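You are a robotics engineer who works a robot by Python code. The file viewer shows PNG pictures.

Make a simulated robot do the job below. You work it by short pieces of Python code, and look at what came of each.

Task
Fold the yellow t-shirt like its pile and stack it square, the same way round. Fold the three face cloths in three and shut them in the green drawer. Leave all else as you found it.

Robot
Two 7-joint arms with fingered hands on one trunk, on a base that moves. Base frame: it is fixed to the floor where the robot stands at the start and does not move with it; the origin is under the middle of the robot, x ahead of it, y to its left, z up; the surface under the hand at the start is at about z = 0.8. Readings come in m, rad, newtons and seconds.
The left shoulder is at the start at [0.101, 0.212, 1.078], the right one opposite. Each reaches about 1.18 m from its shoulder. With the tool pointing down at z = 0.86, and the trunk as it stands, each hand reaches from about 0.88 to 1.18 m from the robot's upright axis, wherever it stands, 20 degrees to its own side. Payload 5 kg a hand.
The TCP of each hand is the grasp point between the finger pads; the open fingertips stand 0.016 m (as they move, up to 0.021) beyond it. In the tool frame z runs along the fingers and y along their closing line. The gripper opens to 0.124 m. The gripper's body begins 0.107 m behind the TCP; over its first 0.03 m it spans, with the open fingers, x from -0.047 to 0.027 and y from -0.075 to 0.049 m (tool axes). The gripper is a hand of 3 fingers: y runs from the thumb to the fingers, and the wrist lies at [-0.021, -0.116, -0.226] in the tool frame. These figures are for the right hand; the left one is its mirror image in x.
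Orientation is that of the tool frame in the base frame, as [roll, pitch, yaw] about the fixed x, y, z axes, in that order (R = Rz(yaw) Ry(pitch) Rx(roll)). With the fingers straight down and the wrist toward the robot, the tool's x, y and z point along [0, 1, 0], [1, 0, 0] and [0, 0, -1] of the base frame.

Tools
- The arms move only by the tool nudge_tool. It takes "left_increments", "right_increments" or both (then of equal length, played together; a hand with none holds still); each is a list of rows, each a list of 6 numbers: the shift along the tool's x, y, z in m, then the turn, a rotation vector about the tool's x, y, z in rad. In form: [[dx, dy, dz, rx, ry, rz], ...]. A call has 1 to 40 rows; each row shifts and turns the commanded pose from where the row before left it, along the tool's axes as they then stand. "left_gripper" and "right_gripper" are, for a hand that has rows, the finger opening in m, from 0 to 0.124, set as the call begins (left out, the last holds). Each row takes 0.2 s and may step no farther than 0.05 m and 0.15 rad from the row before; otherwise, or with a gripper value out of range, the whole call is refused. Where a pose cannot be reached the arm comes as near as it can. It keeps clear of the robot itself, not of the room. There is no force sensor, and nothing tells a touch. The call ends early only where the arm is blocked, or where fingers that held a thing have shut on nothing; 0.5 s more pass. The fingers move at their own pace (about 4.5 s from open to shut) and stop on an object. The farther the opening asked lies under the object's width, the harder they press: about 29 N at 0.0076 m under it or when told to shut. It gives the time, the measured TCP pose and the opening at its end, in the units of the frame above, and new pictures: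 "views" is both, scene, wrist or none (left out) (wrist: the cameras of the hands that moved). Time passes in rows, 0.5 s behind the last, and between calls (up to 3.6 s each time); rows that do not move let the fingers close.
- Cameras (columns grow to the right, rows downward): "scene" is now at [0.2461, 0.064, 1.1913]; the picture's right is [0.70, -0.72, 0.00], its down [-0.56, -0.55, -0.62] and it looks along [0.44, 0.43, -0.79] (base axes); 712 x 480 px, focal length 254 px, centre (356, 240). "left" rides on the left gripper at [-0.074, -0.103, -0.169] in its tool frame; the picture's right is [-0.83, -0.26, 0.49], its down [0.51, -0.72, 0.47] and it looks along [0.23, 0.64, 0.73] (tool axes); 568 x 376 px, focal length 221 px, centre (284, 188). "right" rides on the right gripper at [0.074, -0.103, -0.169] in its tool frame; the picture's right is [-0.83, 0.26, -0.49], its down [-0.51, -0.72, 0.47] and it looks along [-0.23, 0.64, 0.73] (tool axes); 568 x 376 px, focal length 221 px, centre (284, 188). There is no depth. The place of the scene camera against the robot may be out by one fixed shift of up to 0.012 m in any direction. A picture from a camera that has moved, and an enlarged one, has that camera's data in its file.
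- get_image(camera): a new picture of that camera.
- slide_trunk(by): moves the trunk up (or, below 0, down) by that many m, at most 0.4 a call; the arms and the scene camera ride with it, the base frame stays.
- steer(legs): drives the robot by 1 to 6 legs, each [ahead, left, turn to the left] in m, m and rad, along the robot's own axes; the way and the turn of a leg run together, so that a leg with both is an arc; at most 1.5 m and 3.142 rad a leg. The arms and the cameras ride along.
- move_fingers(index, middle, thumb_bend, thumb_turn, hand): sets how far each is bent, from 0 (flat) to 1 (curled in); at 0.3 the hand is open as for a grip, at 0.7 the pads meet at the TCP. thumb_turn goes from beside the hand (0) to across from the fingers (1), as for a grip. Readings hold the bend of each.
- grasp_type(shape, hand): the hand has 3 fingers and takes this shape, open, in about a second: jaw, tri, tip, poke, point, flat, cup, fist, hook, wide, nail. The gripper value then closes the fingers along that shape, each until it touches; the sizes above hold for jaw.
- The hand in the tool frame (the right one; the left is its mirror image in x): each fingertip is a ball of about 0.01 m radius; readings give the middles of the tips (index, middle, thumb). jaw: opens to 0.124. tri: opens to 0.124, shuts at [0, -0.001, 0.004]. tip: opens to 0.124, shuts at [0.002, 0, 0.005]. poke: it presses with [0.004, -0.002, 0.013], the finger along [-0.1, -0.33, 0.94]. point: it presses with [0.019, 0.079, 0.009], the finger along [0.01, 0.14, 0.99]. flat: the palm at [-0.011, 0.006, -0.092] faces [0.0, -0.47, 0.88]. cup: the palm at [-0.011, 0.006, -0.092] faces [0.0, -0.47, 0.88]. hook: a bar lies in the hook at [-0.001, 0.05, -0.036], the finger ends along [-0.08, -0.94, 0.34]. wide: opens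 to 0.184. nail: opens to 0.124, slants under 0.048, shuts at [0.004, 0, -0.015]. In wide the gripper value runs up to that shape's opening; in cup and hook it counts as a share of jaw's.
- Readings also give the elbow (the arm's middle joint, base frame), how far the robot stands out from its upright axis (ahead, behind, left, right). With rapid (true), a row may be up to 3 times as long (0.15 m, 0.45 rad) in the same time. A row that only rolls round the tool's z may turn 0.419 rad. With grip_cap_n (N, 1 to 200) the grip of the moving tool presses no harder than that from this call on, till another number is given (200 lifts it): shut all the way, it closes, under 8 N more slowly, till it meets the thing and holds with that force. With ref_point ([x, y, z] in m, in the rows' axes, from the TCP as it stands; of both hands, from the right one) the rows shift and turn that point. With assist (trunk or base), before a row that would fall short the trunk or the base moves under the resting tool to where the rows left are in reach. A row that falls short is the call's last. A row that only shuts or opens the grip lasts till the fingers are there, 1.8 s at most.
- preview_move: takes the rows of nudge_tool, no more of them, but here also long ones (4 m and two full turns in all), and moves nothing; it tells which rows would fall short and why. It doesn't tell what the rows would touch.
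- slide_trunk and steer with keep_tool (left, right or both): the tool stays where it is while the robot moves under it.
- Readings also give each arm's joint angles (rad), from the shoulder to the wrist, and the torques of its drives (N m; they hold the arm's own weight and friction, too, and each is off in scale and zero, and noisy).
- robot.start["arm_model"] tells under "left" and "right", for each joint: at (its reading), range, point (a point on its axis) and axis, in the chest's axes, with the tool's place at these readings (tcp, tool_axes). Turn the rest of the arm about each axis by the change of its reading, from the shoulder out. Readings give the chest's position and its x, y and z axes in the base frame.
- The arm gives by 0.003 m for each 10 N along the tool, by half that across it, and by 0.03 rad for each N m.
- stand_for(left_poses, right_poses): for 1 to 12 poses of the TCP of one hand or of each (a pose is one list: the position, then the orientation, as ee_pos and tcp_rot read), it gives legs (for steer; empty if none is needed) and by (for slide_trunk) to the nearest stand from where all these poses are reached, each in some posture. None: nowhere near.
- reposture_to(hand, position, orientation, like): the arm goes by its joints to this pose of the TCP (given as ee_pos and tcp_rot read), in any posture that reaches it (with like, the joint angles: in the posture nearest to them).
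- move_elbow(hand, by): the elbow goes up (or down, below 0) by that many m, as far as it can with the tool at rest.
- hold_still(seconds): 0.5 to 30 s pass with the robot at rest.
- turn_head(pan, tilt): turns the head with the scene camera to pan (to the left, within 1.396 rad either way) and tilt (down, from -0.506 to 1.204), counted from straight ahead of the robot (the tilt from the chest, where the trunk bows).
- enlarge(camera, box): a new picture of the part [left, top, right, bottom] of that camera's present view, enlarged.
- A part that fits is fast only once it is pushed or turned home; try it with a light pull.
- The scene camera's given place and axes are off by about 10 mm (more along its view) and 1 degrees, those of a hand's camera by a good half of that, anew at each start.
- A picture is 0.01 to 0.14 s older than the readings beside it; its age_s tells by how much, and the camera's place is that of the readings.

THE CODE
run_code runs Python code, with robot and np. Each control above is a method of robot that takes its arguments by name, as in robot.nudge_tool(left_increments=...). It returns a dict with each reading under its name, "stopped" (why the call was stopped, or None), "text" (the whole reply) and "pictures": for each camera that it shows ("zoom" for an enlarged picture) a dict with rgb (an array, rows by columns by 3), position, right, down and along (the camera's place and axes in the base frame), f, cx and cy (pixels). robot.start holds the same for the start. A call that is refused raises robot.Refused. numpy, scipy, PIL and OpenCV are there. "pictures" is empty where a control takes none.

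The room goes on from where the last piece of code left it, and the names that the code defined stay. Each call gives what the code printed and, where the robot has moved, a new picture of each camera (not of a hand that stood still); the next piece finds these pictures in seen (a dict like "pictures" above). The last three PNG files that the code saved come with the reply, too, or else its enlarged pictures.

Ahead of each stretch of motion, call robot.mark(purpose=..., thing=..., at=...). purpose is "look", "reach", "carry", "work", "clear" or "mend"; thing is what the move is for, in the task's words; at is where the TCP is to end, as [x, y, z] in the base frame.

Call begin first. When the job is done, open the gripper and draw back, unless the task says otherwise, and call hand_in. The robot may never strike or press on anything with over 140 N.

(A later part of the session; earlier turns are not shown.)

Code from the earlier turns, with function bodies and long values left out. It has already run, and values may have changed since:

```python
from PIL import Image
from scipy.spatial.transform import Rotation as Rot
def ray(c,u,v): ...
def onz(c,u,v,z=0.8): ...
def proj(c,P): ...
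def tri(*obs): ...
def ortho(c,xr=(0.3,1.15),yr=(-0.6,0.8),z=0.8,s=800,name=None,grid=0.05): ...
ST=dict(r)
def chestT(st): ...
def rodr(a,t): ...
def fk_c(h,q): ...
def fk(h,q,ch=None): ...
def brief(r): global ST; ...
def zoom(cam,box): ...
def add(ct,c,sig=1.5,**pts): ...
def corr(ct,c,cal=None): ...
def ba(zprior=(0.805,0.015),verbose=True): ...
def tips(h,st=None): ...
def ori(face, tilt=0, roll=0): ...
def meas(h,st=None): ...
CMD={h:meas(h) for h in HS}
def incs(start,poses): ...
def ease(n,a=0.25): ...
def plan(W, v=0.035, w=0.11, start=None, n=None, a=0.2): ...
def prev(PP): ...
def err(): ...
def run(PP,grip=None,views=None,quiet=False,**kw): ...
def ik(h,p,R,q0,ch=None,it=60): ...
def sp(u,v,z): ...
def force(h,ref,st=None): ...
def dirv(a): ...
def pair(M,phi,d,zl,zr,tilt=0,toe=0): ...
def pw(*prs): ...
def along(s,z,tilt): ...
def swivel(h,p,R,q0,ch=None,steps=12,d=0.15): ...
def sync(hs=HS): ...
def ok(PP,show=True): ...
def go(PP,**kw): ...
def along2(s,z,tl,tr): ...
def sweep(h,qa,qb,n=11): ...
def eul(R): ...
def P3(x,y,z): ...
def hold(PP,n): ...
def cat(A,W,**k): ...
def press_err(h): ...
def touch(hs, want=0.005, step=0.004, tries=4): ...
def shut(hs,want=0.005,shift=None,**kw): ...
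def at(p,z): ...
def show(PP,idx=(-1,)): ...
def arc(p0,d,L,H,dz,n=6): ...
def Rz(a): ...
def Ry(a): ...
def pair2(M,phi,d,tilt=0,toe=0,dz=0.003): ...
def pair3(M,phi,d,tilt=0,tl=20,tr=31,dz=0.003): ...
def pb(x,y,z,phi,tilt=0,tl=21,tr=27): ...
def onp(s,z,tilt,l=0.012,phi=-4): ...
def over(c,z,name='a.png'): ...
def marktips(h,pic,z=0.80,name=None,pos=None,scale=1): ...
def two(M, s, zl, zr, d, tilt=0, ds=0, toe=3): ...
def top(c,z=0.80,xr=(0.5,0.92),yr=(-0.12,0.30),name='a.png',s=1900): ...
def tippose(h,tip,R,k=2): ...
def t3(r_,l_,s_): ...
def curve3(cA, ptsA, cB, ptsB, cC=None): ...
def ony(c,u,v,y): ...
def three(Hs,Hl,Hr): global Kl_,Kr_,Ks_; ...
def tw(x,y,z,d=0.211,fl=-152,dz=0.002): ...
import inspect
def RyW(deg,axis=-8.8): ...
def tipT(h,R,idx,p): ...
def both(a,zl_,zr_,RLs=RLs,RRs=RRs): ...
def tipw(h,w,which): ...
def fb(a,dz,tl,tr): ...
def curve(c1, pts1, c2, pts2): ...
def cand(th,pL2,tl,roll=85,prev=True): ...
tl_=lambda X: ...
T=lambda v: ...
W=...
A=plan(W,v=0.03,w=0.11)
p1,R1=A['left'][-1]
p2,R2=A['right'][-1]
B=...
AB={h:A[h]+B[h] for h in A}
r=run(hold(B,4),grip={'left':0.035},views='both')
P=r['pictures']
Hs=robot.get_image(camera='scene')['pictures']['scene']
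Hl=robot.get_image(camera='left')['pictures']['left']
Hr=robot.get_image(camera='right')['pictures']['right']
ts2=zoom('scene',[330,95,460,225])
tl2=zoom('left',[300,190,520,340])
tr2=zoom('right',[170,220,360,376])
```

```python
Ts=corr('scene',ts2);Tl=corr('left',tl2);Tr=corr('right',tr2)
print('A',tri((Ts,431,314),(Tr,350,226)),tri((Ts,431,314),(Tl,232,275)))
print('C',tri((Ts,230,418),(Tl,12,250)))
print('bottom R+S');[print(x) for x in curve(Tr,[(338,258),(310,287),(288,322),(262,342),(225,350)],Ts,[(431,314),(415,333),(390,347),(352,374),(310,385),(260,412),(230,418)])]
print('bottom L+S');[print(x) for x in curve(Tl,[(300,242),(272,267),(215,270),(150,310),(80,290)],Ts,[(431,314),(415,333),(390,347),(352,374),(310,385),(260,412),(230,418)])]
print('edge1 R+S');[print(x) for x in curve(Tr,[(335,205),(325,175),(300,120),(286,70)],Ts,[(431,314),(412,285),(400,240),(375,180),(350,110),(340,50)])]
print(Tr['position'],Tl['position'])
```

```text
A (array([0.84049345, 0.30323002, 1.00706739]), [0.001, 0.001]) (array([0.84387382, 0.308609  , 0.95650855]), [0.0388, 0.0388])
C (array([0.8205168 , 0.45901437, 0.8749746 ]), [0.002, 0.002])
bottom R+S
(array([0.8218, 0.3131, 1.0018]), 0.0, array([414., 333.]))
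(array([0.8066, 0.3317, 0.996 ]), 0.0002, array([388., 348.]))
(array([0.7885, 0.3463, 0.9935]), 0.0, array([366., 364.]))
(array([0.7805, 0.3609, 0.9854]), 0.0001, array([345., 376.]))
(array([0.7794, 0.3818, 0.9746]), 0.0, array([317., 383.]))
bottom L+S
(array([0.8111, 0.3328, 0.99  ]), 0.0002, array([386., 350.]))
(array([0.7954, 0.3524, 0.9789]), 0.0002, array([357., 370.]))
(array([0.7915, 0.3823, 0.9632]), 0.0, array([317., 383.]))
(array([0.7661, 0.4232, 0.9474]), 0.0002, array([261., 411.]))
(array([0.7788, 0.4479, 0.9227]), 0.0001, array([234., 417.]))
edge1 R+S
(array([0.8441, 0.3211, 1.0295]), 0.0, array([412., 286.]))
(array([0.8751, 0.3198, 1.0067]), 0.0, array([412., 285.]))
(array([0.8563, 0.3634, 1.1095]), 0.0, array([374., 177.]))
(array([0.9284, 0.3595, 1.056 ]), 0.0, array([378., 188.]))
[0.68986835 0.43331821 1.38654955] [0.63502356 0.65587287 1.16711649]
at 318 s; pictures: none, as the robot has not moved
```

```python
sync()
pRn=meas('right')[0];A0=np.array([0.8405,0.303,1.007])
def cand2(th,pR2,tl,rl,rollL=-78):
    pR2=np.array(pR2);Rth=Rot.from_euler('z',th,degrees=True).as_matrix()
    A1=pR2+Rth@(A0-pRn);hd=-40+th-180
    Rg=ori(hd+90,0,rollL);pre=A1+[0,0,0.02]-0.08*dirv(hd)
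    W={'right':[((pRn+pR2)/2,ori(-12+th/2,(15+tl)/2,(18+rl)/2)),(pR2,ori(-12+th,tl,rl))],
       'left':[((CMD['left'][0]+pre)/2+[0,0.02,0],ori((20+hd+90)/2,0,(-62+rollL)/2)),(pre,Rg)]}
    PP=plan(W,v=0.03,w=0.12);print(th,pR2,len(PP['left']),A1.round(3),hd);show(PP);ok(PP)
    return PP,A1,hd,Rg
for a in[(105,(0.74,0.35,1.21),10,10),(115,(0.76,0.33,1.20),5,8),(105,(0.74,0.30,1.19),15,15)]: cand2(*a)
```

```text
105 [0.74 0.35 1.21] 20 [0.808 0.385 0.99 ] -115
right 19 [ 1.3   0.39 -0.66  1.55  1.68 -1.65 -0.54] 0.0 elb [ 0.51 -0.03  1.17] wr [0.8  0.2  1.41]
left 19 [ 1.54  0.73 -1.88  1.15  0.21  0.91  2.5 ] 0.0 elb [0.47 0.84 1.25] wr [0.83 0.71 1.04]
['every row is in reach']
115 [0.76 0.33 1.2 ] 22 [0.821 0.377 0.98 ] -105
right 21 [ 1.37  0.35 -0.7   1.42  1.69 -1.78 -0.75] 0.0 elb [ 0.53 -0.02  1.19] wr [0.84 0.21 1.41]
left 21 [ 1.45  0.82 -1.75  1.31  0.22  0.67  2.46] 0.0 elb [0.43 0.87 1.23] wr [0.79 0.7  1.03]
['every row is in reach']
105 [0.74 0.3  1.19] 20 [0.808 0.335 0.97 ] -115
right 19 [ 1.23  0.45 -0.61  1.52  1.78 -1.65 -0.58] 0.0 elb [ 0.49 -0.07  1.15] wr [0.82 0.13 1.37]
left 19 [ 1.5   0.67 -1.85  1.15  0.21  0.85  2.48] 0.0 elb [0.48 0.82 1.23] wr [0.83 0.66 1.02]
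['every row is in reach']
at 320 s; pictures: scene
```

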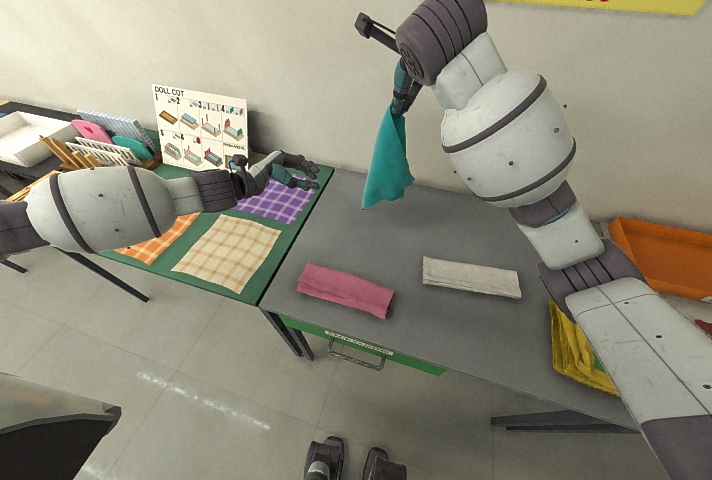

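```python
th=115;pR2=np.array([0.77,0.33,1.14]);Rth=Rot.from_euler('z',th,degrees=True).as_matrix()
A1=pR2+Rth@(A0-pRn);hd=-105
Rg=ori(hd+90,0,-74);pre=A1+[0,0,0.035]-0.10*dirv(hd)
W={'right':[((0.795,0.352,1.21),ori(45,12,15)),((0.772,0.332,1.175),ori(98,9,12)),(pR2,ori(103,8,12))],
   'left':[((0.80,0.57,1.005),ori(4,0,-68)),(pre+[-0.005,0.008,0.008],ori(-13,0,-73)),(pre,Rg)]}
PP=plan(W,v=0.02,w=0.12);print(len(PP['left']),A1);show(PP)
robot.mark(purpose='reach',thing='teal face cloth',at=(A1+[0,-0.02,0.025]).round(3).tolist())
r=go(hold(PP,1),views='both')
P=r['pictures'];three(P['scene'],P['left'],P['right'])
```

```text
23 [0.83081862 0.37656592 0.9205    ]
right 22 [ 1.3   0.34 -0.71  1.34  1.7  -1.76 -0.81] 0.0 elb [ 0.52 -0.01  1.16] wr [0.87 0.2  1.34]
left 22 [ 1.44  0.77 -1.78  1.18  0.19  0.72  2.43] 0.0 elb [0.44 0.86 1.22] wr [0.8  0.72 1.  ]
t 324.9 stopped None
left [0.8564, 0.4734, 0.9547] [-3.135, 1.288, 1.317] w 0.0347 q [1.415, 0.777, -1.74, 1.189, 0.148, 0.707, 2.456] elb [0.4412, 0.859, 1.2131]
right [0.7694, 0.329, 1.1402] [3.004, -0.206, -2.918] w 0.0 q [1.297, 0.339, -0.703, 1.347, 1.686, -1.761, -0.812] elb [0.5191, -0.012, 1.1589]
chest [0.0836, 0.3368, 1.359] [0.975, -0.0001, -0.2221] base [0.0796, 0.3342, 0.001] trunk [-0.537, 0.026]
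left err mm [-0.3  0.2 -0.8] deg [0.2 0.  0.1] tq [60.5, 12.69, 9.42, 0.75, 1.8, 1.21, -0.52] tips [[-0.008, 0.0265, 0.0045], [0.0155, 0.0268, 0.0053], [-0.0001, -0.0284, 0.0036]]
right err mm [-0.6 -1.   0.2] deg [-0.1 -0.2 -0.2] tq [47.27, 1.57, 13.55, 7.96, 1.37, 0.31, -0.04] tips [[0.0087, 0.007, 0.006], [-0.015, 0.0044, 0.0038], [0.0014, -0.0092, 0.0041]]
at 325 s; pictures: scene, right, left, a.png, b.png, c.png
```

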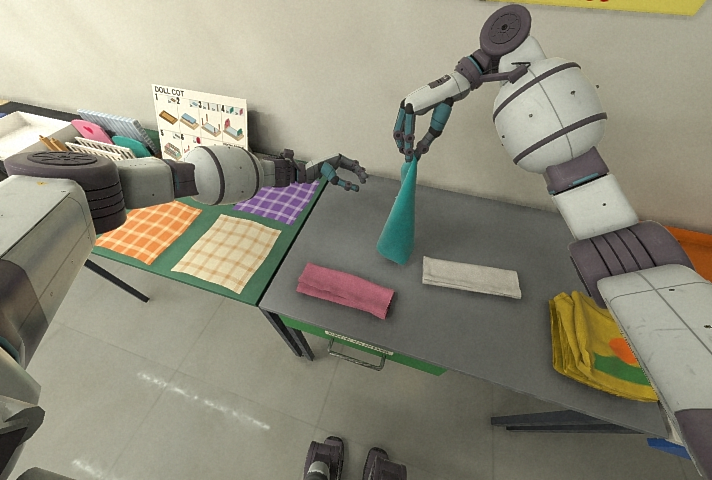

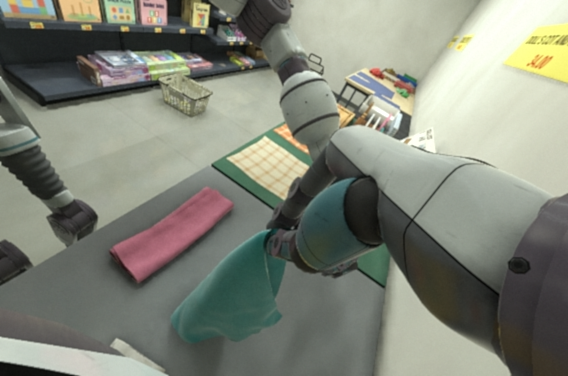

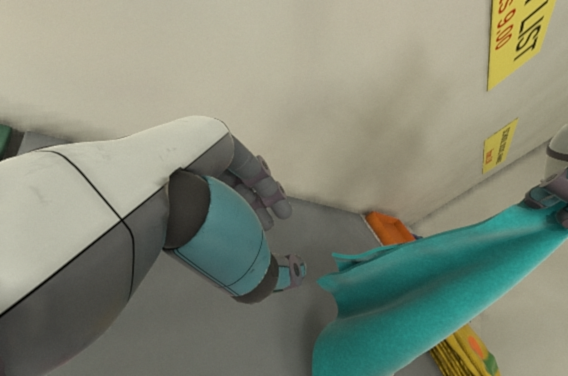

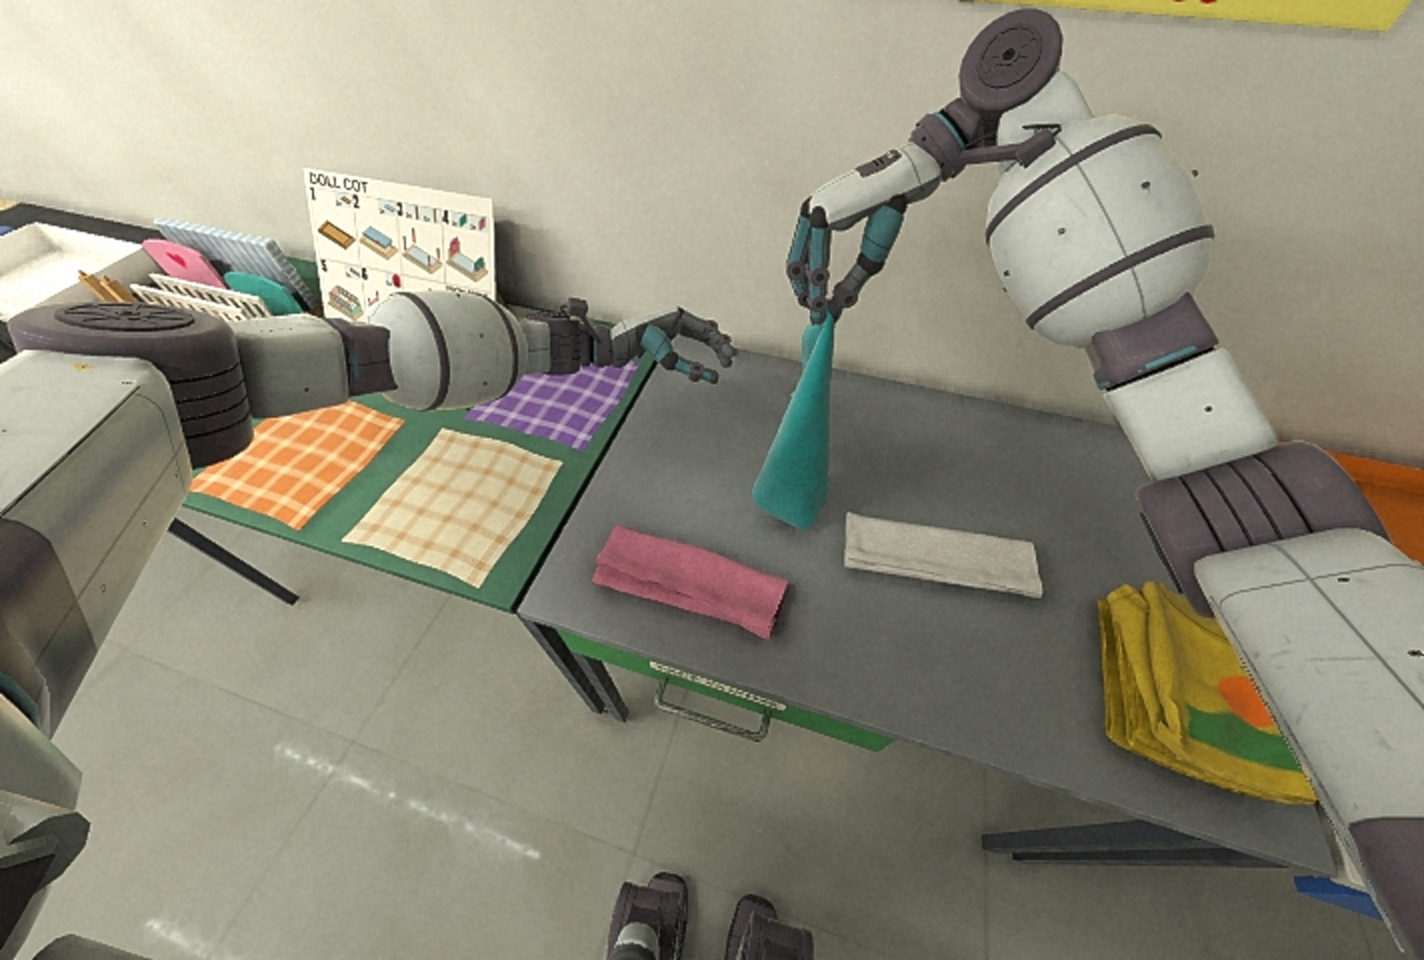

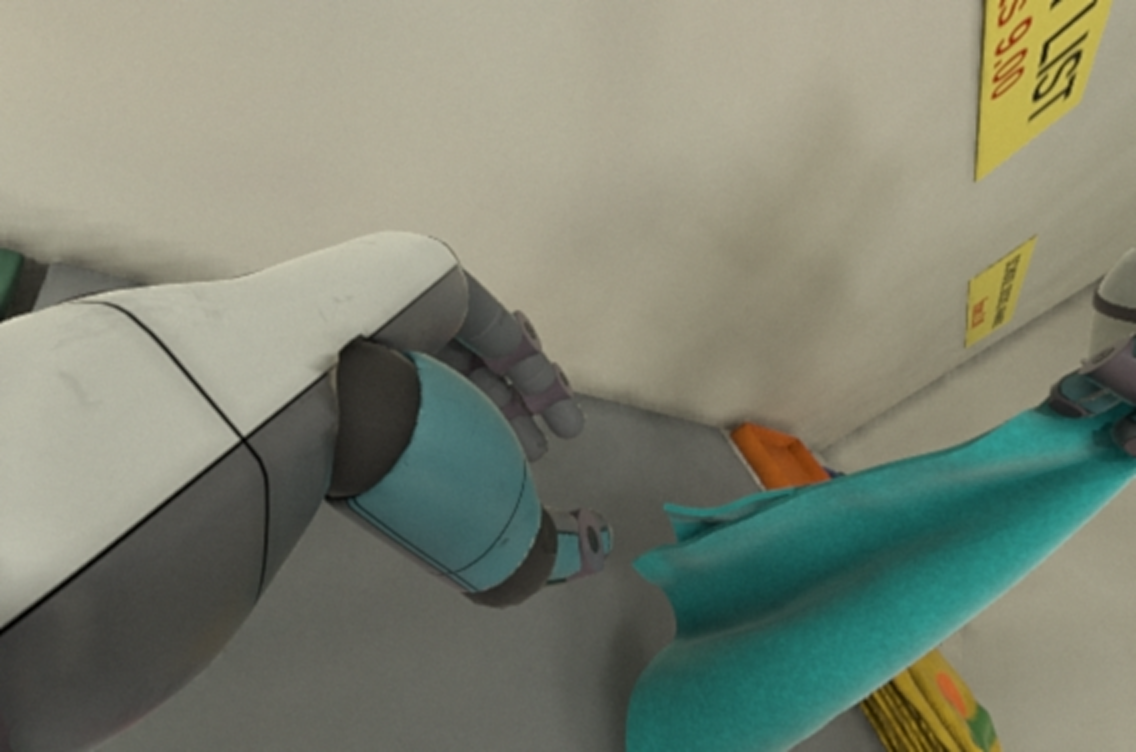

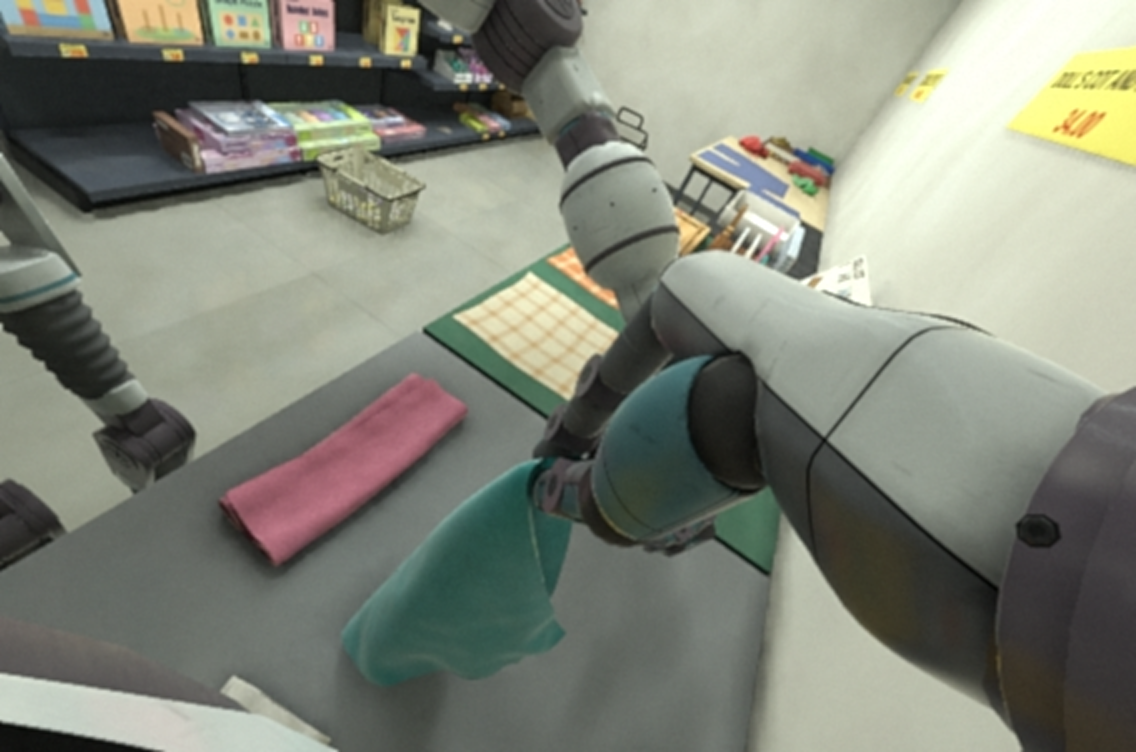

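```python
Hs=robot.get_image(camera='scene')['pictures']['scene'];Hl=robot.get_image(camera='left')['pictures']['left'];Hr=robot.get_image(camera='right')['pictures']['right']
three(Hs,Hl,Hr)
ts2=zoom('scene',[320,140,460,280]);Image.fromarray(ts2['rgb']).save('a.png')
tl2=zoom('left',[280,220,460,350]);Image.fromarray(tl2['rgb']).save('b.png')
tr2=zoom('right',[160,215,340,355]);Image.fromarray(tr2['rgb']).save('c.png')
```

```text
at 326 s; pictures: a.png, b.png, c.png
```

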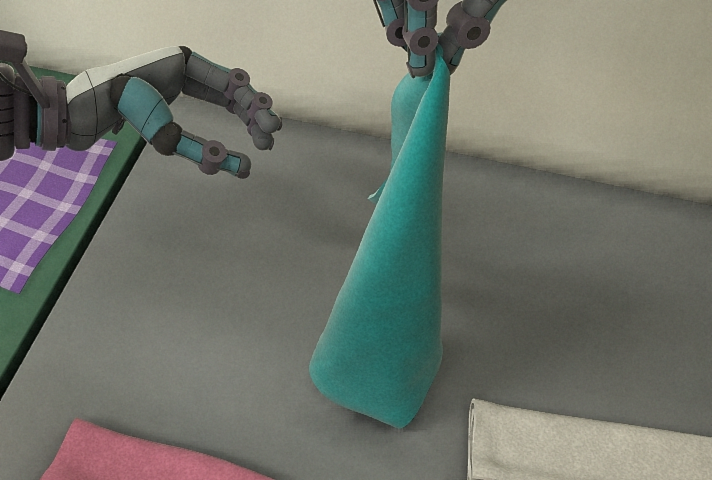

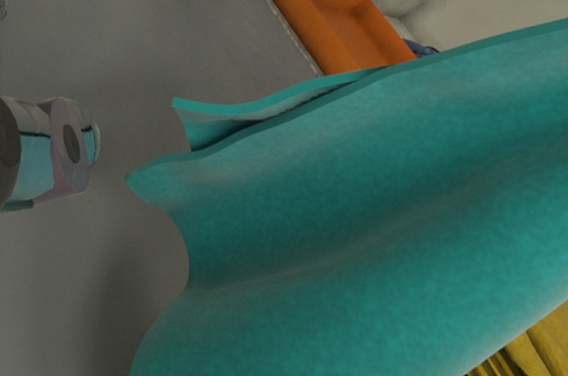

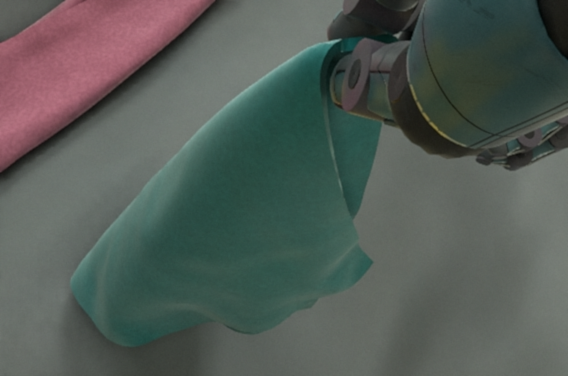

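```python
Ts=corr('scene',ts2);Tl=corr('left',tl2);Tr=corr('right',tr2)
print('A L+R',tri((Tl,175,100),(Tr,373,262)),'A L+S',tri((Tl,175,100),(Ts,369,198)))
print('D L+S',tri((Tl,125,180),(Ts,369,198)),'D L+R',tri((Tl,125,180),(Tr,373,262)))
print('edge1 L+R');[print(x) for x in curve(Tl,[(200,108),(240,108),(290,92),(340,77)],Tr,[(373,262),(358,245),(352,220),(338,180),(326,120),(322,70)])]
print('edge2 L+R');[print(x) for x in curve(Tl,[(300,112),(380,76),(460,50),(540,27)],Tr,[(355,218),(368,180),(378,145),(382,120)])]
print('bottom A L+R');[print(x) for x in curve(Tl,[(184,125),(192,150)],Tr,[(373,262),(352,288),(320,297),(295,312),(255,335),(215,321),(130,346)])]
print('bottom D L+S');[print(x) for x in curve(Tl,[(165,212),(186,250),(186,290),(145,335)],Ts,[(369,198),(378,200),(355,260),(330,320),(310,370)])]
print(Tl['position'],Tr['position'],tips('left'))
print('left tips in right',proj(Tr,tips('left')).round(),'scene',proj(Ts,tips('left')).round())
```

```text
A L+R (array([0.84054381, 0.34751036, 0.92948052]), [0.0002, 0.0002]) A L+S (array([0.83811421, 0.35499066, 0.93150355]), [0.0019, 0.0019])
D L+S (array([0.83206219, 0.3626251 , 0.91171854]), [0.0182, 0.0182]) D L+R (array([0.83437918, 0.36009679, 0.89624158]), [0.0134, 0.0134])
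edge1 L+R
(array([0.8318, 0.3464, 0.9378]), 0.0, array([364., 252.]))
(array([0.8235, 0.3424, 0.9526]), 0.0, array([358., 244.]))
(array([0.8191, 0.335 , 0.9732]), 0.0, array([357., 242.]))
(array([0.8147, 0.3281, 0.9929]), 0.0, array([357., 240.]))
edge2 L+R
(array([0.8099, 0.3579, 0.9793]), 0.0, array([364., 193.]))
(array([0.8071, 0.3311, 1.0071]), 0.0003, array([355., 218.]))
(array([0.8017, 0.3222, 1.0362]), 0.0, array([358., 211.]))
(array([0.7957, 0.3266, 1.0629]), 0.0, array([369., 175.]))
bottom A L+R
(array([0.8313, 0.3272, 0.9169]), 0.0001, array([340., 291.]))
(array([0.8203, 0.317 , 0.9087]), 0.0, array([313., 301.]))
bottom D L+S
(array([0.802 , 0.3561, 0.9016]), 0.0001, array([360., 246.]))
(array([0.7856, 0.3583, 0.9035]), 0.0, array([356., 257.]))
(array([0.7731, 0.3615, 0.8965]), 0.0002, array([350., 271.]))
(array([0.7654, 0.3669, 0.8714]), 0.0002, array([341., 294.]))
[0.80229685 0.62801967 1.06693197] [0.75682771 0.19946743 1.31354298] [[0.88033425 0.46024801 0.96107782]
 [0.88207263 0.465776   0.93828748]
 [0.82805755 0.47733732 0.95384374]]
left tips in right [[497. 127.]
 [487. 135.]
 [438.  75.]] scene [[268. 127.]
 [262. 144.]
 [239. 167.]]
at 326 s; pictures: none, as the robot has not moved
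```

```python
Ac=np.array([0.8395,0.351,0.930])
Rg=ori(-25,0,-68);print(Rg.round(2))
# thumb centre wanted 0.022 short of the corner, 0.012 on its near side, 0.008 up the edge
thumb=Ac+Rg@np.array([-0.010,-0.013,-0.024])
pp=thumb-Rg@np.array([0,-0.0284,0.0036]);print(pp)
PP=plan({'left':[(pp-0.03*Rg[:,2],ori(-22,0,-70)),(pp,Rg)]},v=0.02);show(PP)
r=go(PP,views='both')
ts2=zoom('scene',[340,160,440,250]);Image.fromarray(ts2['rgb']).save('a.png')
tl2=zoom('left',[240,180,420,320]);Image.fromarray(tl2['rgb']).save('b.png')
tr2=zoom('right',[220,245,360,355]);Image.fromarray(tr2['rgb']).save('c.png')
```

```text
[[ 0.16  0.91 -0.39]
 [ 0.34 -0.42 -0.84]
 [-0.93  0.   -0.37]]
[0.8626889  0.36428925 0.94961098]
left 7 [ 1.5   0.59 -1.83  1.1   0.05  0.73  2.51] 0.0 elb [0.5  0.78 1.22] wr [0.85 0.61 1.01]
t 327.8 stopped None
left [0.8629, 0.3643, 0.9491] [-3.137, 1.185, 1.144] w 0.0347 q [1.492, 0.588, -1.824, 1.101, 0.038, 0.723, 2.512] elb [0.4991, 0.7851, 1.222]
right [0.7693, 0.3293, 1.1405] [3.004, -0.204, -2.918] w 0.0 q [1.297, 0.339, -0.703, 1.347, 1.686, -1.761, -0.81] elb [0.519, -0.012, 1.16]
chest [0.0836, 0.337, 1.359] [0.975, -0.0001, -0.2221] base [0.0796, 0.3342, 0.001] trunk [-0.537, 0.026]
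left err mm [ 0.2  0.  -0.5] deg [0.1 0.  0.3] tq [66.69, 7.51, 8.73, -1.0, 1.81, 0.99, -0.42] tips [[-0.008, 0.0265, 0.0045], [0.0155, 0.0268, 0.0053], [-0.0001, -0.0284, 0.0036]]
right err mm [-0.7 -0.7  0.5] deg [-0.  -0.3 -0.2] tq [48.17, 1.63, 12.39, 9.92, 1.46, 0.48, -0.04] tips [[0.0087, 0.007, 0.006], [-0.015, 0.0044, 0.0038], [0.0014, -0.0092, 0.0041]]
at 328 s; pictures: scene, left, a.png, b.png, c.png
```

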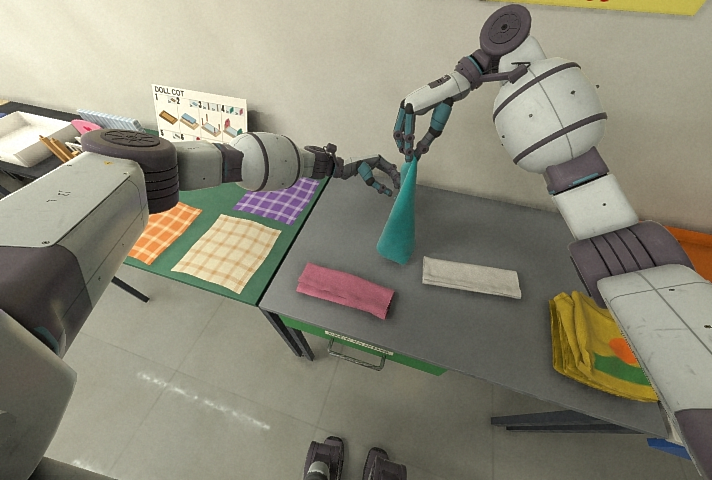

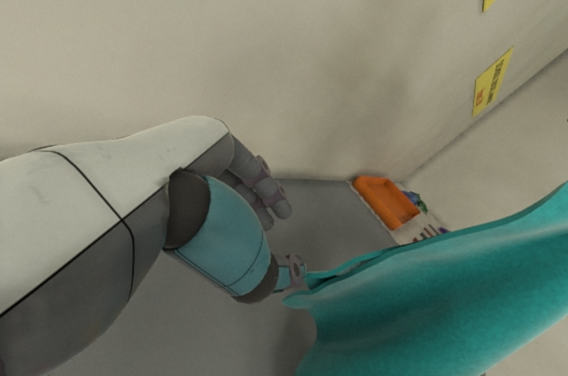

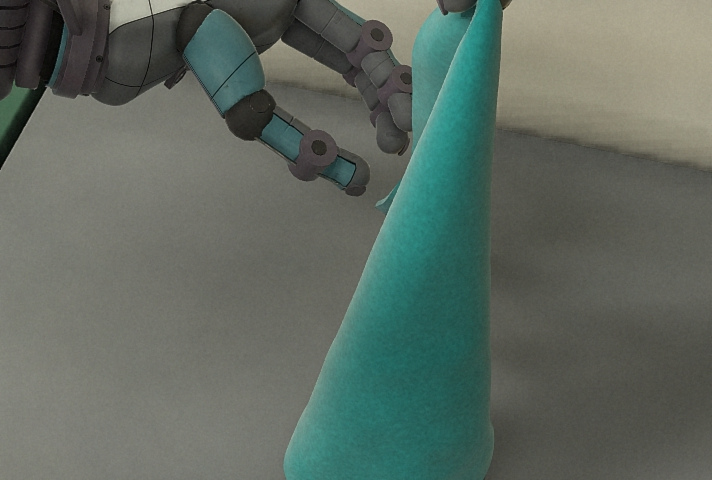

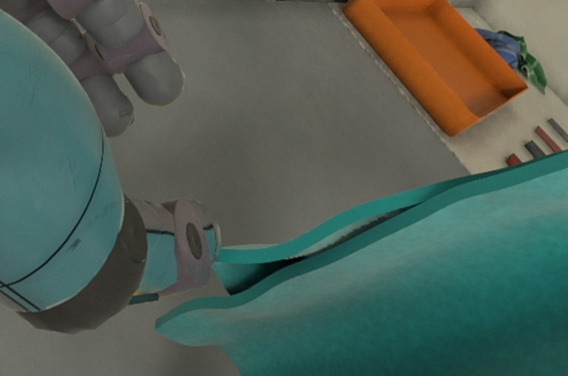

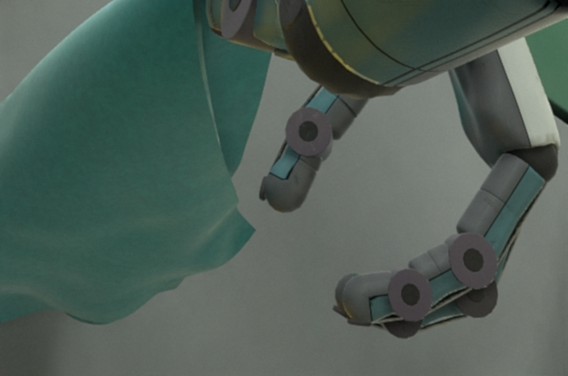

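```python
Tl0=Tl;Ts=corr('scene',ts2);Tl=corr('left',tl2);Tr=corr('right',tr2)
pLm,RLm=meas('left');tL=lambda X:(RLm.T@(X-pLm)).round(4)
X,e=tri((Tl0,125,180),(Tl,154,325));print('D',X.round(4),e,tL(X))
X,e=tri((Ts,375,207),(Tr,256,230));print('A S+R',X.round(4),e,tL(X))
X,e=tri((Ts,375,207),(Tl0,175,100));print('A S+L0',X.round(4),e,tL(X))
X,e=tri((Ts,353,174),(Tr,288,190));print('thumb S+R',X.round(4),e,tL(X))
X,e=tri((Tl0,192,152),(Tl,230,296));print('gap pt',X.round(4),e,tL(X))
print('edge1 L+R');[print(x,tL(x[0])) for x in curve(Tl,[(222,257),(255,256),(290,248),(330,226),(390,205)],Tr,[(256,230),(240,212),(236,190),(225,160),(212,110)])]
print('edge2 L+R');[print(x,tL(x[0])) for x in curve(Tl,[(300,268),(350,243),(420,210),(470,185)],Tr,[(235,178),(245,145),(260,105),(270,60)])]
print('edge2 L+L0');[print(x,tL(x[0])) for x in curve(Tl,[(185,308),(230,302),(260,290),(300,268),(350,243)],Tl0,[(125,180),(155,162),(195,155),(240,132),(300,112),(380,76)])]
```

```text
D [0.8215 0.3338 0.8769] [0.0018, 0.0018] [ 0.05   -0.0247  0.0689]
A S+R [0.842  0.3536 0.9186] [0.0026, 0.0026] [ 0.0213 -0.0144  0.0285]
A S+L0 [0.8371 0.3549 0.93  ] [0.0036, 0.0036] [ 0.0104 -0.0195  0.0251]
thumb S+R [0.8447 0.3698 0.9398] [0.0025, 0.0025] [ 0.0077 -0.0188  0.0059]
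gap pt [0.816  0.335  0.9188] [0.0028, 0.0028] [ 0.0108 -0.0303  0.0542]
edge1 L+R
(array([0.8263, 0.3473, 0.9373]), 0.0, array([240., 211.])) [-0.0006 -0.0261  0.0329]
(array([0.8207, 0.3471, 0.9489]), 0.0, array([237., 198.])) [-0.0123 -0.0312  0.0309]
(array([0.8167, 0.3449, 0.9604]), 0.0, array([236., 191.])) [-0.0243 -0.0339  0.03  ]
(array([0.8152, 0.3387, 0.9734]), 0.0, array([237., 193.])) [-0.0387 -0.0327  0.0309]
(array([0.8103, 0.3332, 0.9914]), 0.0, array([235., 187.])) [-0.058  -0.0349  0.0306]
edge2 L+R
(array([0.8117, 0.3558, 0.9665]), 0.0, array([241., 159.])) [-0.027  -0.043   0.0205]
(array([0.8094, 0.349 , 0.9812]), 0.0, array([241., 159.])) [-0.0433 -0.0423  0.0215]
(array([0.806 , 0.341 , 1.0013]), 0.0, array([241., 157.])) [-0.0652 -0.042   0.022 ]
(array([0.8039, 0.3347, 1.0149]), 0.0, array([241., 157.])) [-0.0803 -0.0413  0.023 ]
edge2 L+L0
(array([0.8198, 0.3499, 0.913 ]), 0.0, array([169., 160.])) [ 0.0218 -0.0331  0.0424]
(array([0.8149, 0.3628, 0.943 ]), 0.0, array([216., 144.])) [-0.0023 -0.043   0.0222]
(array([0.8138, 0.3676, 0.9589]), 0.0, array([244., 131.])) [-0.0156 -0.046   0.0126]
(array([0.8119, 0.3572, 0.9674]), 0.0001, array([273., 121.])) [-0.0273 -0.0434  0.0189]
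(array([0.8096, 0.3509, 0.9823]), 0.0, array([312., 107.])) [-0.0437 -0.0429  0.0194]
at 328 s; pictures: none, as the robot has not moved
```

```python
p0,R0_=CMD['left'];th0=np.array([0,-0.0284,0.0036])
TL=lambda v:p0+R0_@(np.array(v)-th0)
PP=plan({'left':[(TL([0.004,-0.036,0.018]),R0_),(TL([0.003,-0.034,0.031]),R0_),(TL([0.0,-0.024,0.041]),R0_),(TL([-0.003,-0.016,0.050]),R0_)]},v=0.009)
r=go(PP,views='both')
ts2=zoom('scene',[340,160,440,250]);Image.fromarray(ts2['rgb']).save('a.png')
tl2=zoom('left',[240,180,420,320]);Image.fromarray(tl2['rgb']).save('b.png')
tr2=zoom('right',[220,245,360,355]);Image.fromarray(tr2['rgb']).save('c.png')
```

```text
t 329.8 stopped None
left [0.8558, 0.3197, 0.9342] [-3.137, 1.187, 1.144] w 0.0347 q [1.468, 0.539, -1.812, 1.11, 0.044, 0.661, 2.498] elb [0.5061, 0.7639, 1.2089]
right [0.7693, 0.3292, 1.1405] [3.004, -0.204, -2.918] w 0.0 q [1.297, 0.339, -0.703, 1.347, 1.686, -1.761, -0.81] elb [0.519, -0.012, 1.16]
chest [0.0836, 0.3369, 1.359] [0.975, -0.0001, -0.2221] base [0.0796, 0.3342, 0.001] trunk [-0.537, 0.026]
left err mm [ 0.5  0.7 -0.8] deg [0.  0.1 0.3] tq [67.43, 6.85, 8.75, -0.03, 1.73, 0.98, -0.45] tips [[-0.008, 0.0265, 0.0045], [0.0155, 0.0268, 0.0053], [-0.0001, -0.0284, 0.0036]]
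right err mm [-0.7 -0.8  0.5] deg [-0.  -0.3 -0.2] tq [46.64, -0.05, 13.57, 9.7, 1.53, 0.43, -0.03] tips [[0.0087, 0.007, 0.006], [-0.015, 0.0044, 0.0038], [0.0014, -0.0092, 0.0041]]
at 330 s; pictures: scene, left, a.png, b.png, c.png
```

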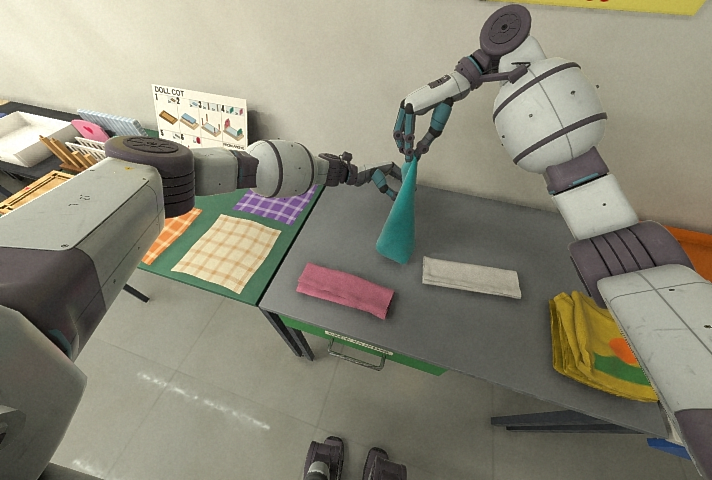

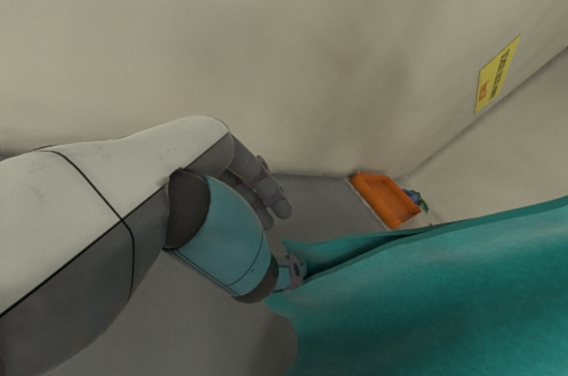

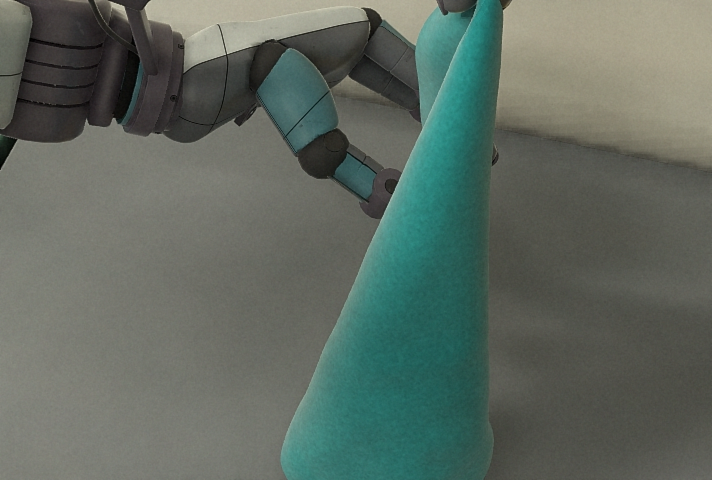

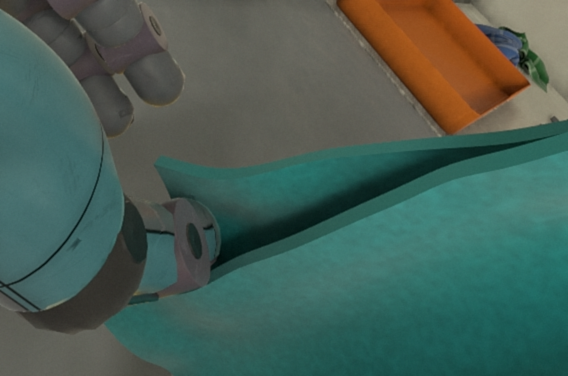

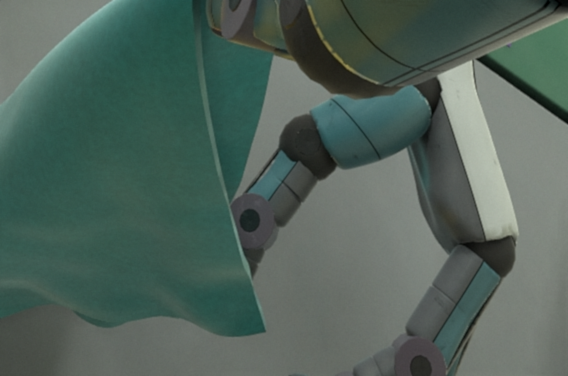

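```python
Tl=corr('left',tl2);Tr=corr('right',tr2);pLm,RLm=meas('left')
X,e=tri((Tl,157,162),(Tr,265,332));print('A',X.round(4),e,tL(X))
p0,R0_=CMD['left']
PP=hold(plan({'left':[(p0+R0_@np.array([-0.001,-0.010,0.004]),R0_)]},n=6,a=0.05),2)
r=go(PP,grip={'left':0},views='both')
tl2=zoom('left',[240,180,420,320]);Image.fromarray(tl2['rgb']).save('b.png')
tr2=zoom('right',[220,255,360,365]);Image.fromarray(tr2['rgb']).save('c.png')
```

```text
A [0.8577 0.3115 0.9299] [0.0017, 0.0017] [0.0015 0.0052 0.0078]
t 332.4 stopped None
left [0.8441, 0.3198, 0.9338] [-3.137, 1.187, 1.144] w 0.0 q [1.464, 0.562, -1.812, 1.159, 0.042, 0.635, 2.491] elb [0.501, 0.774, 1.2089]
right [0.7693, 0.3293, 1.1404] [3.004, -0.204, -2.918] w 0.0 q [1.297, 0.339, -0.703, 1.347, 1.686, -1.761, -0.81] elb [0.519, -0.0119, 1.1591]
chest [0.0836, 0.337, 1.359] [0.975, -0.0001, -0.2221] base [0.0796, 0.3342, 0.001] trunk [-0.537, 0.026]
left err mm [-0.4  0.2 -0.6] deg [0.  0.1 0.3] tq [66.04, 5.98, 9.1, 0.42, 1.64, 1.04, -0.44] tips [[-0.0096, 0.0064, 0.0058], [0.0159, -0.0051, 0.0016], [-0.0006, -0.0107, 0.004]]
right err mm [-0.7 -0.7  0.4] deg [-0.  -0.3 -0.2] tq [48.71, 0.14, 13.35, 9.65, 1.46, 0.46, 0.11] tips [[0.0087, 0.007, 0.006], [-0.015, 0.0044, 0.0038], [0.0014, -0.0092, 0.0041]]
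at 333 s; pictures: scene, left, b.png, c.png
```

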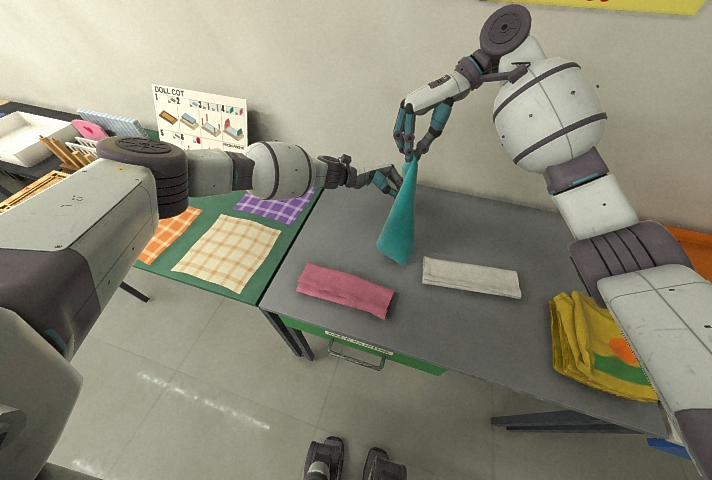

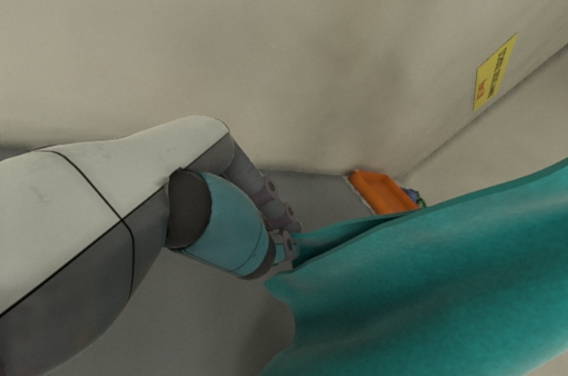

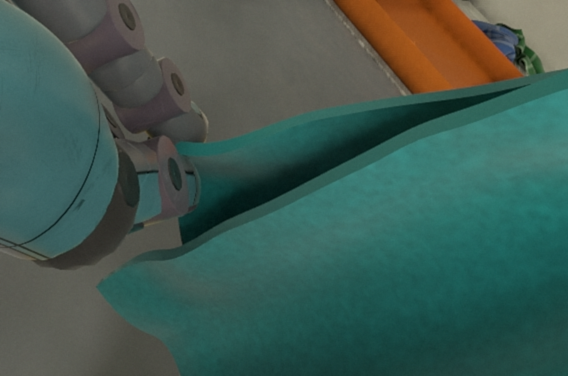

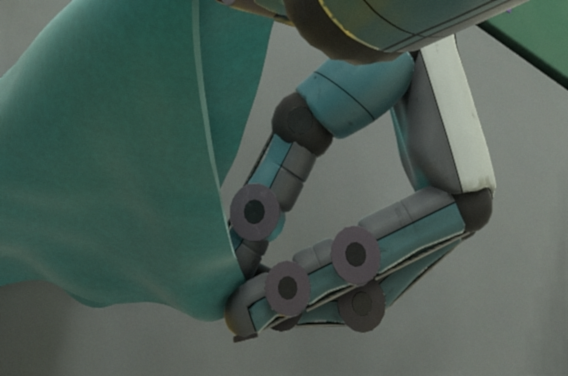

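```python
tl3=zoom('left',[262,210,332,270]);Image.fromarray(tl3['rgb']).save('b.png')
tr3=zoom('right',[255,305,325,365]);Image.fromarray(tr3['rgb']).save('c.png')
Tl=corr('left',tl2);Tr=corr('right',tr2);pLm,RLm=meas('left')
print('edge1 L+R');[print(x,tL(x[0])) for x in curve(Tl,[(185,148),(215,147),(260,136),(310,118),(360,107)],Tr,[(243,277),(232,245),(222,205),(212,160),(204,110)])]
print(proj(Tr,tips('left')).round())
```

```text
edge1 L+R
(array([0.8419, 0.3119, 0.942 ]), 0.0, array([241., 270.])) [-0.0106  0.0013  0.0044]
(array([0.8358, 0.3122, 0.9521]), 0.0, array([236., 257.])) [-0.0208 -0.0044  0.0028]
(array([0.8297, 0.3102, 0.9665]), 0.0, array([233., 247.])) [-0.0358 -0.0091  0.0014]
(array([0.825 , 0.3069, 0.9818]), 0.0, array([231., 241.])) [-0.0519 -0.012   0.0003]
(array([0.8189, 0.3058, 0.9955]), 0.0, array([228., 227.])) [-0.0659 -0.0172 -0.0015]
[[245. 283.]
 [236. 248.]
 [225. 242.]]
at 334 s; pictures: b.png, c.png
```

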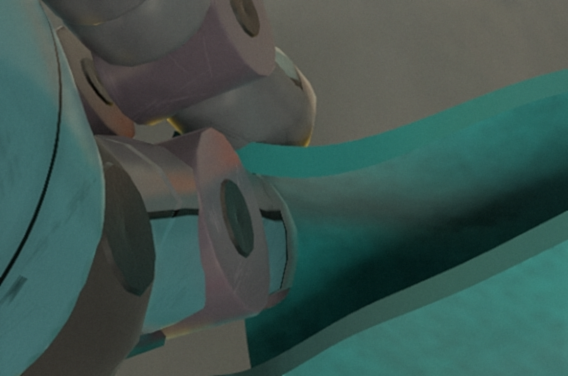

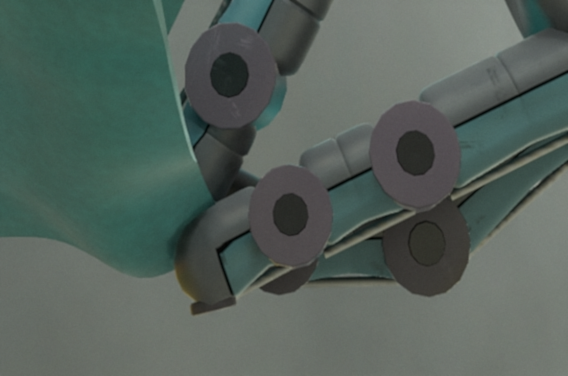

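```python
W={'left':[((0.865,0.36,0.975),ori(-21,0,-58)),((0.885,0.45,1.04),ori(-14,2,-36)),((0.888,0.515,1.10),ori(-8,4,-14)),((0.888,0.528,1.115),ori(-6,5,-4))],
   'right':[((0.79,0.32,1.15),ori(78,8,10)),((0.83,0.305,1.15),ori(42,7,7)),((0.86,0.30,1.13),ori(8,5,3)),((0.865,0.30,1.117),ori(-6,5,0))]}
PP=plan(W,v=0.03,w=0.11)
print(len(PP['left']),np.round([np.linalg.norm(a[0]-b[0]) for a,b in zip(PP['left'],PP['right'])],3));show(PP,(8,-1))
robot.mark(purpose='work',thing='teal face cloth',at=[0.876,0.415,1.116])
r=go(hold(PP,2),views='both')
P=r['pictures'];three(P['scene'],P['left'],P['right'])
```

```text
22 [0.218 0.216 0.213 0.209 0.203 0.196 0.19  0.185 0.183 0.184 0.187 0.19
 0.194 0.198 0.204 0.21  0.216 0.221 0.225 0.227 0.229 0.229]
left 8 [ 1.84  0.68 -2.12  1.41 -0.13  0.33  2.69] 0.0 elb [0.49 0.83 1.35] wr [0.82 0.61 1.14]
left 21 [ 2.4   0.59 -2.55  1.72  1.19 -0.46  1.34] 0.0001 elb [0.45 0.8  1.56] wr [0.76 0.58 1.33]
right 8 [ 1.21  0.48 -0.66  1.63  1.33 -1.41 -0.19] 0.0 elb [ 0.48 -0.08  1.14] wr [0.78 0.16 1.35]
right 21 [ 1.23  0.38 -0.85  1.74  0.41 -1.69  0.92] 0.0 elb [ 0.5  -0.03  1.13] wr [0.73 0.29 1.33]
['left hand would fall short: row 15, 16, 17, 18, 19, 20 (row 15: joint 3, 7 at its end (1 is at the shoulder); short by 0.016 m and 0.07 rad; another posture of the arm reaches the last pose; with assist the robot looks for a place from which the rows are in reach)']
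Traceback (most recent call last):
  File "code156", line 6, in <module>
    r=go(hold(PP,2),views='both')
  File "code26", line 17, in go
    if not ok(PP,False): raise RuntimeError('not in reach; nothing moved')
                         ^^^^^^^^^^^^^^^^^^^^^^^^^^^^^^^^^^^^^^^^^^^^^^^^^
RuntimeError: not in reach; nothing moved
at 334 s; pictures: scene
```

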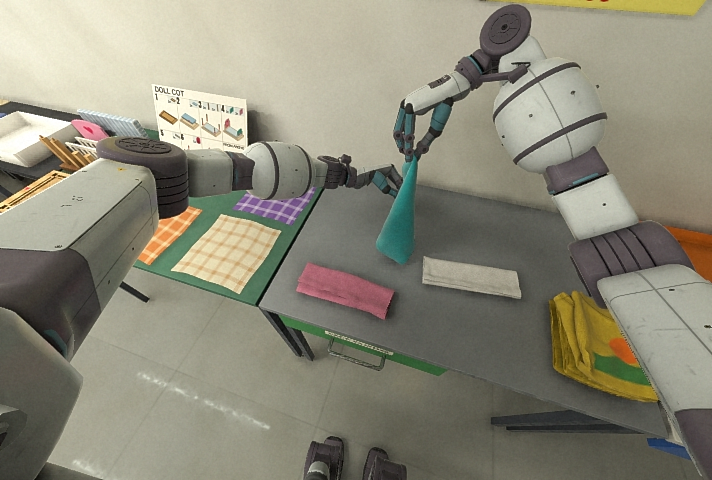

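```python
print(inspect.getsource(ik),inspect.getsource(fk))
q0=np.array(ST['left_joint angles'])
pe=np.array([0.888,0.528,1.115]);Re=ori(-6,5,-4)
q1,e,pts=ik('left',pe,Re,np.array([1.6,0.8,-1.6,1.7,0.7,-0.9,1.2]));print(q1.round(2),e,pts[3])
def ang(R):
    # face, tilt, roll of a tool rotation
    R0=np.array([[0,1,0],[1,0,0],[0,0,-1.]]).T
    a=Rot.from_matrix(R@R0.T).as_euler('ZXY',degrees=True);return np.round([a[0],-a[2],a[1]],1)
for t in np.linspace(0,1,9):
    o=fk('left',q0+(q1-q0)*t);print(round(t,2),o[0].round(3),ang(o[1]))
```

```text
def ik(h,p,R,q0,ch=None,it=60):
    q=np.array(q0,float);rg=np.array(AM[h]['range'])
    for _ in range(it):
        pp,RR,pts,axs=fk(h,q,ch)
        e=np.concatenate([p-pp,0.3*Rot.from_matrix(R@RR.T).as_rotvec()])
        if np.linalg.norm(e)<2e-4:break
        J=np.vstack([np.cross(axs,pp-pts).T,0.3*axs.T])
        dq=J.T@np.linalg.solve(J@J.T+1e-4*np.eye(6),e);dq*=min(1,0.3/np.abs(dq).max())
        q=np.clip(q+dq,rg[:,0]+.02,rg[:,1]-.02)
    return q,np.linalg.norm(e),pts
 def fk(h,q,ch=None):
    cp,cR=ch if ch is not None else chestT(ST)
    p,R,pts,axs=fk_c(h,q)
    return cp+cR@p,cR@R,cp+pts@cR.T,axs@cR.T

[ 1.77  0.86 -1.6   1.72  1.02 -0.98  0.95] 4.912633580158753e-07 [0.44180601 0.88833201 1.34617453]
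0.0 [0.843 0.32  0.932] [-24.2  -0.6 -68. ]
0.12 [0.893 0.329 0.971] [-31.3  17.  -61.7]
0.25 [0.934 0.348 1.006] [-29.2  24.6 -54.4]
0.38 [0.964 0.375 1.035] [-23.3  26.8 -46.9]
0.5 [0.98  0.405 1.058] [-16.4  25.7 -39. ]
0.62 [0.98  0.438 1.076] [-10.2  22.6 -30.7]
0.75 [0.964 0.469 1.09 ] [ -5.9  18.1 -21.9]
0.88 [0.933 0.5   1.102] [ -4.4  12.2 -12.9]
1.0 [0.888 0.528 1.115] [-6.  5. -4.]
at 334 s; pictures: none, as the robot has not moved
```

```python
W={'left':[((0.885,0.345,0.975),ori(-27,17,-61)),((0.915,0.41,1.03),ori(-20,24,-45)),((0.915,0.48,1.08),ori(-10,20,-26)),((0.888,0.528,1.115),ori(-6,8,-4))],
   'right':[((0.79,0.315,1.15),ori(80,8,10)),((0.83,0.295,1.16),ori(50,7,7)),((0.86,0.29,1.14),ori(20,6,4)),((0.865,0.30,1.117),ori(-6,8,0))]}
PP=plan(W,v=0.03,w=0.11)
print(len(PP['left']),np.round([np.linalg.norm(a[0]-b[0]) for a,b in zip(PP['left'],PP['right'])],3));show(PP,(3,6,9,12,15,-1));ok(PP)
```

```text
22 [0.218 0.217 0.214 0.21  0.206 0.201 0.197 0.195 0.194 0.194 0.193 0.192
 0.194 0.197 0.203 0.21  0.216 0.221 0.224 0.227 0.229 0.229]
left 3 [ 1.47  0.61 -1.76  1.24  0.05  0.48  2.44] 0.0 elb [0.49 0.79 1.22] wr [0.82 0.57 1.02]
left 6 [ 1.48  0.7  -1.7   1.38  0.03  0.23  2.36] 0.0 elb [0.47 0.83 1.23] wr [0.8  0.58 1.06]
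left 9 [ 1.58  0.77 -1.76  1.51 -0.01 -0.    2.34] 0.0 elb [0.46 0.86 1.27] wr [0.78 0.59 1.12]
left 12 [ 1.87  0.8  -2.06  1.63  0.07 -0.19  2.33] 0.0 elb [0.46 0.87 1.36] wr [0.76 0.6  1.18]
left 15 [ 2.17  0.72 -2.39  1.71  0.25 -0.31  2.25] 0.0 elb [0.46 0.85 1.47] wr [0.75 0.6  1.24]
left 21 [ 2.4   0.61 -2.55  1.75  1.02 -0.47  1.49] 0.0001 elb [0.45 0.81 1.56] wr [0.75 0.58 1.32]
right 3 [ 1.27  0.39 -0.68  1.43  1.62 -1.65 -0.66] 0.0 elb [ 0.51 -0.03  1.15] wr [0.84 0.18 1.34]
right 6 [ 1.23  0.46 -0.65  1.55  1.47 -1.49 -0.4 ] 0.0 elb [ 0.49 -0.07  1.14] wr [0.81 0.16 1.35]
right 9 [ 1.22  0.5  -0.66  1.65  1.26 -1.39 -0.1 ] 0.0 elb [ 0.48 -0.09  1.14] wr [0.78 0.15 1.36]
right 12 [ 1.21  0.51 -0.7   1.71  1.   -1.37  0.23] 0.0 elb [ 0.48 -0.09  1.14] wr [0.76 0.18 1.36]
right 15 [ 1.21  0.48 -0.76  1.76  0.71 -1.45  0.57] 0.0 elb [ 0.48 -0.07  1.13] wr [0.74 0.22 1.35]
right 21 [ 1.21  0.39 -0.85  1.77  0.36 -1.66  0.93] 0.0 elb [ 0.49 -0.03  1.12] wr [0.72 0.29 1.32]
['every row is in reach']
at 334 s; pictures: scene
```

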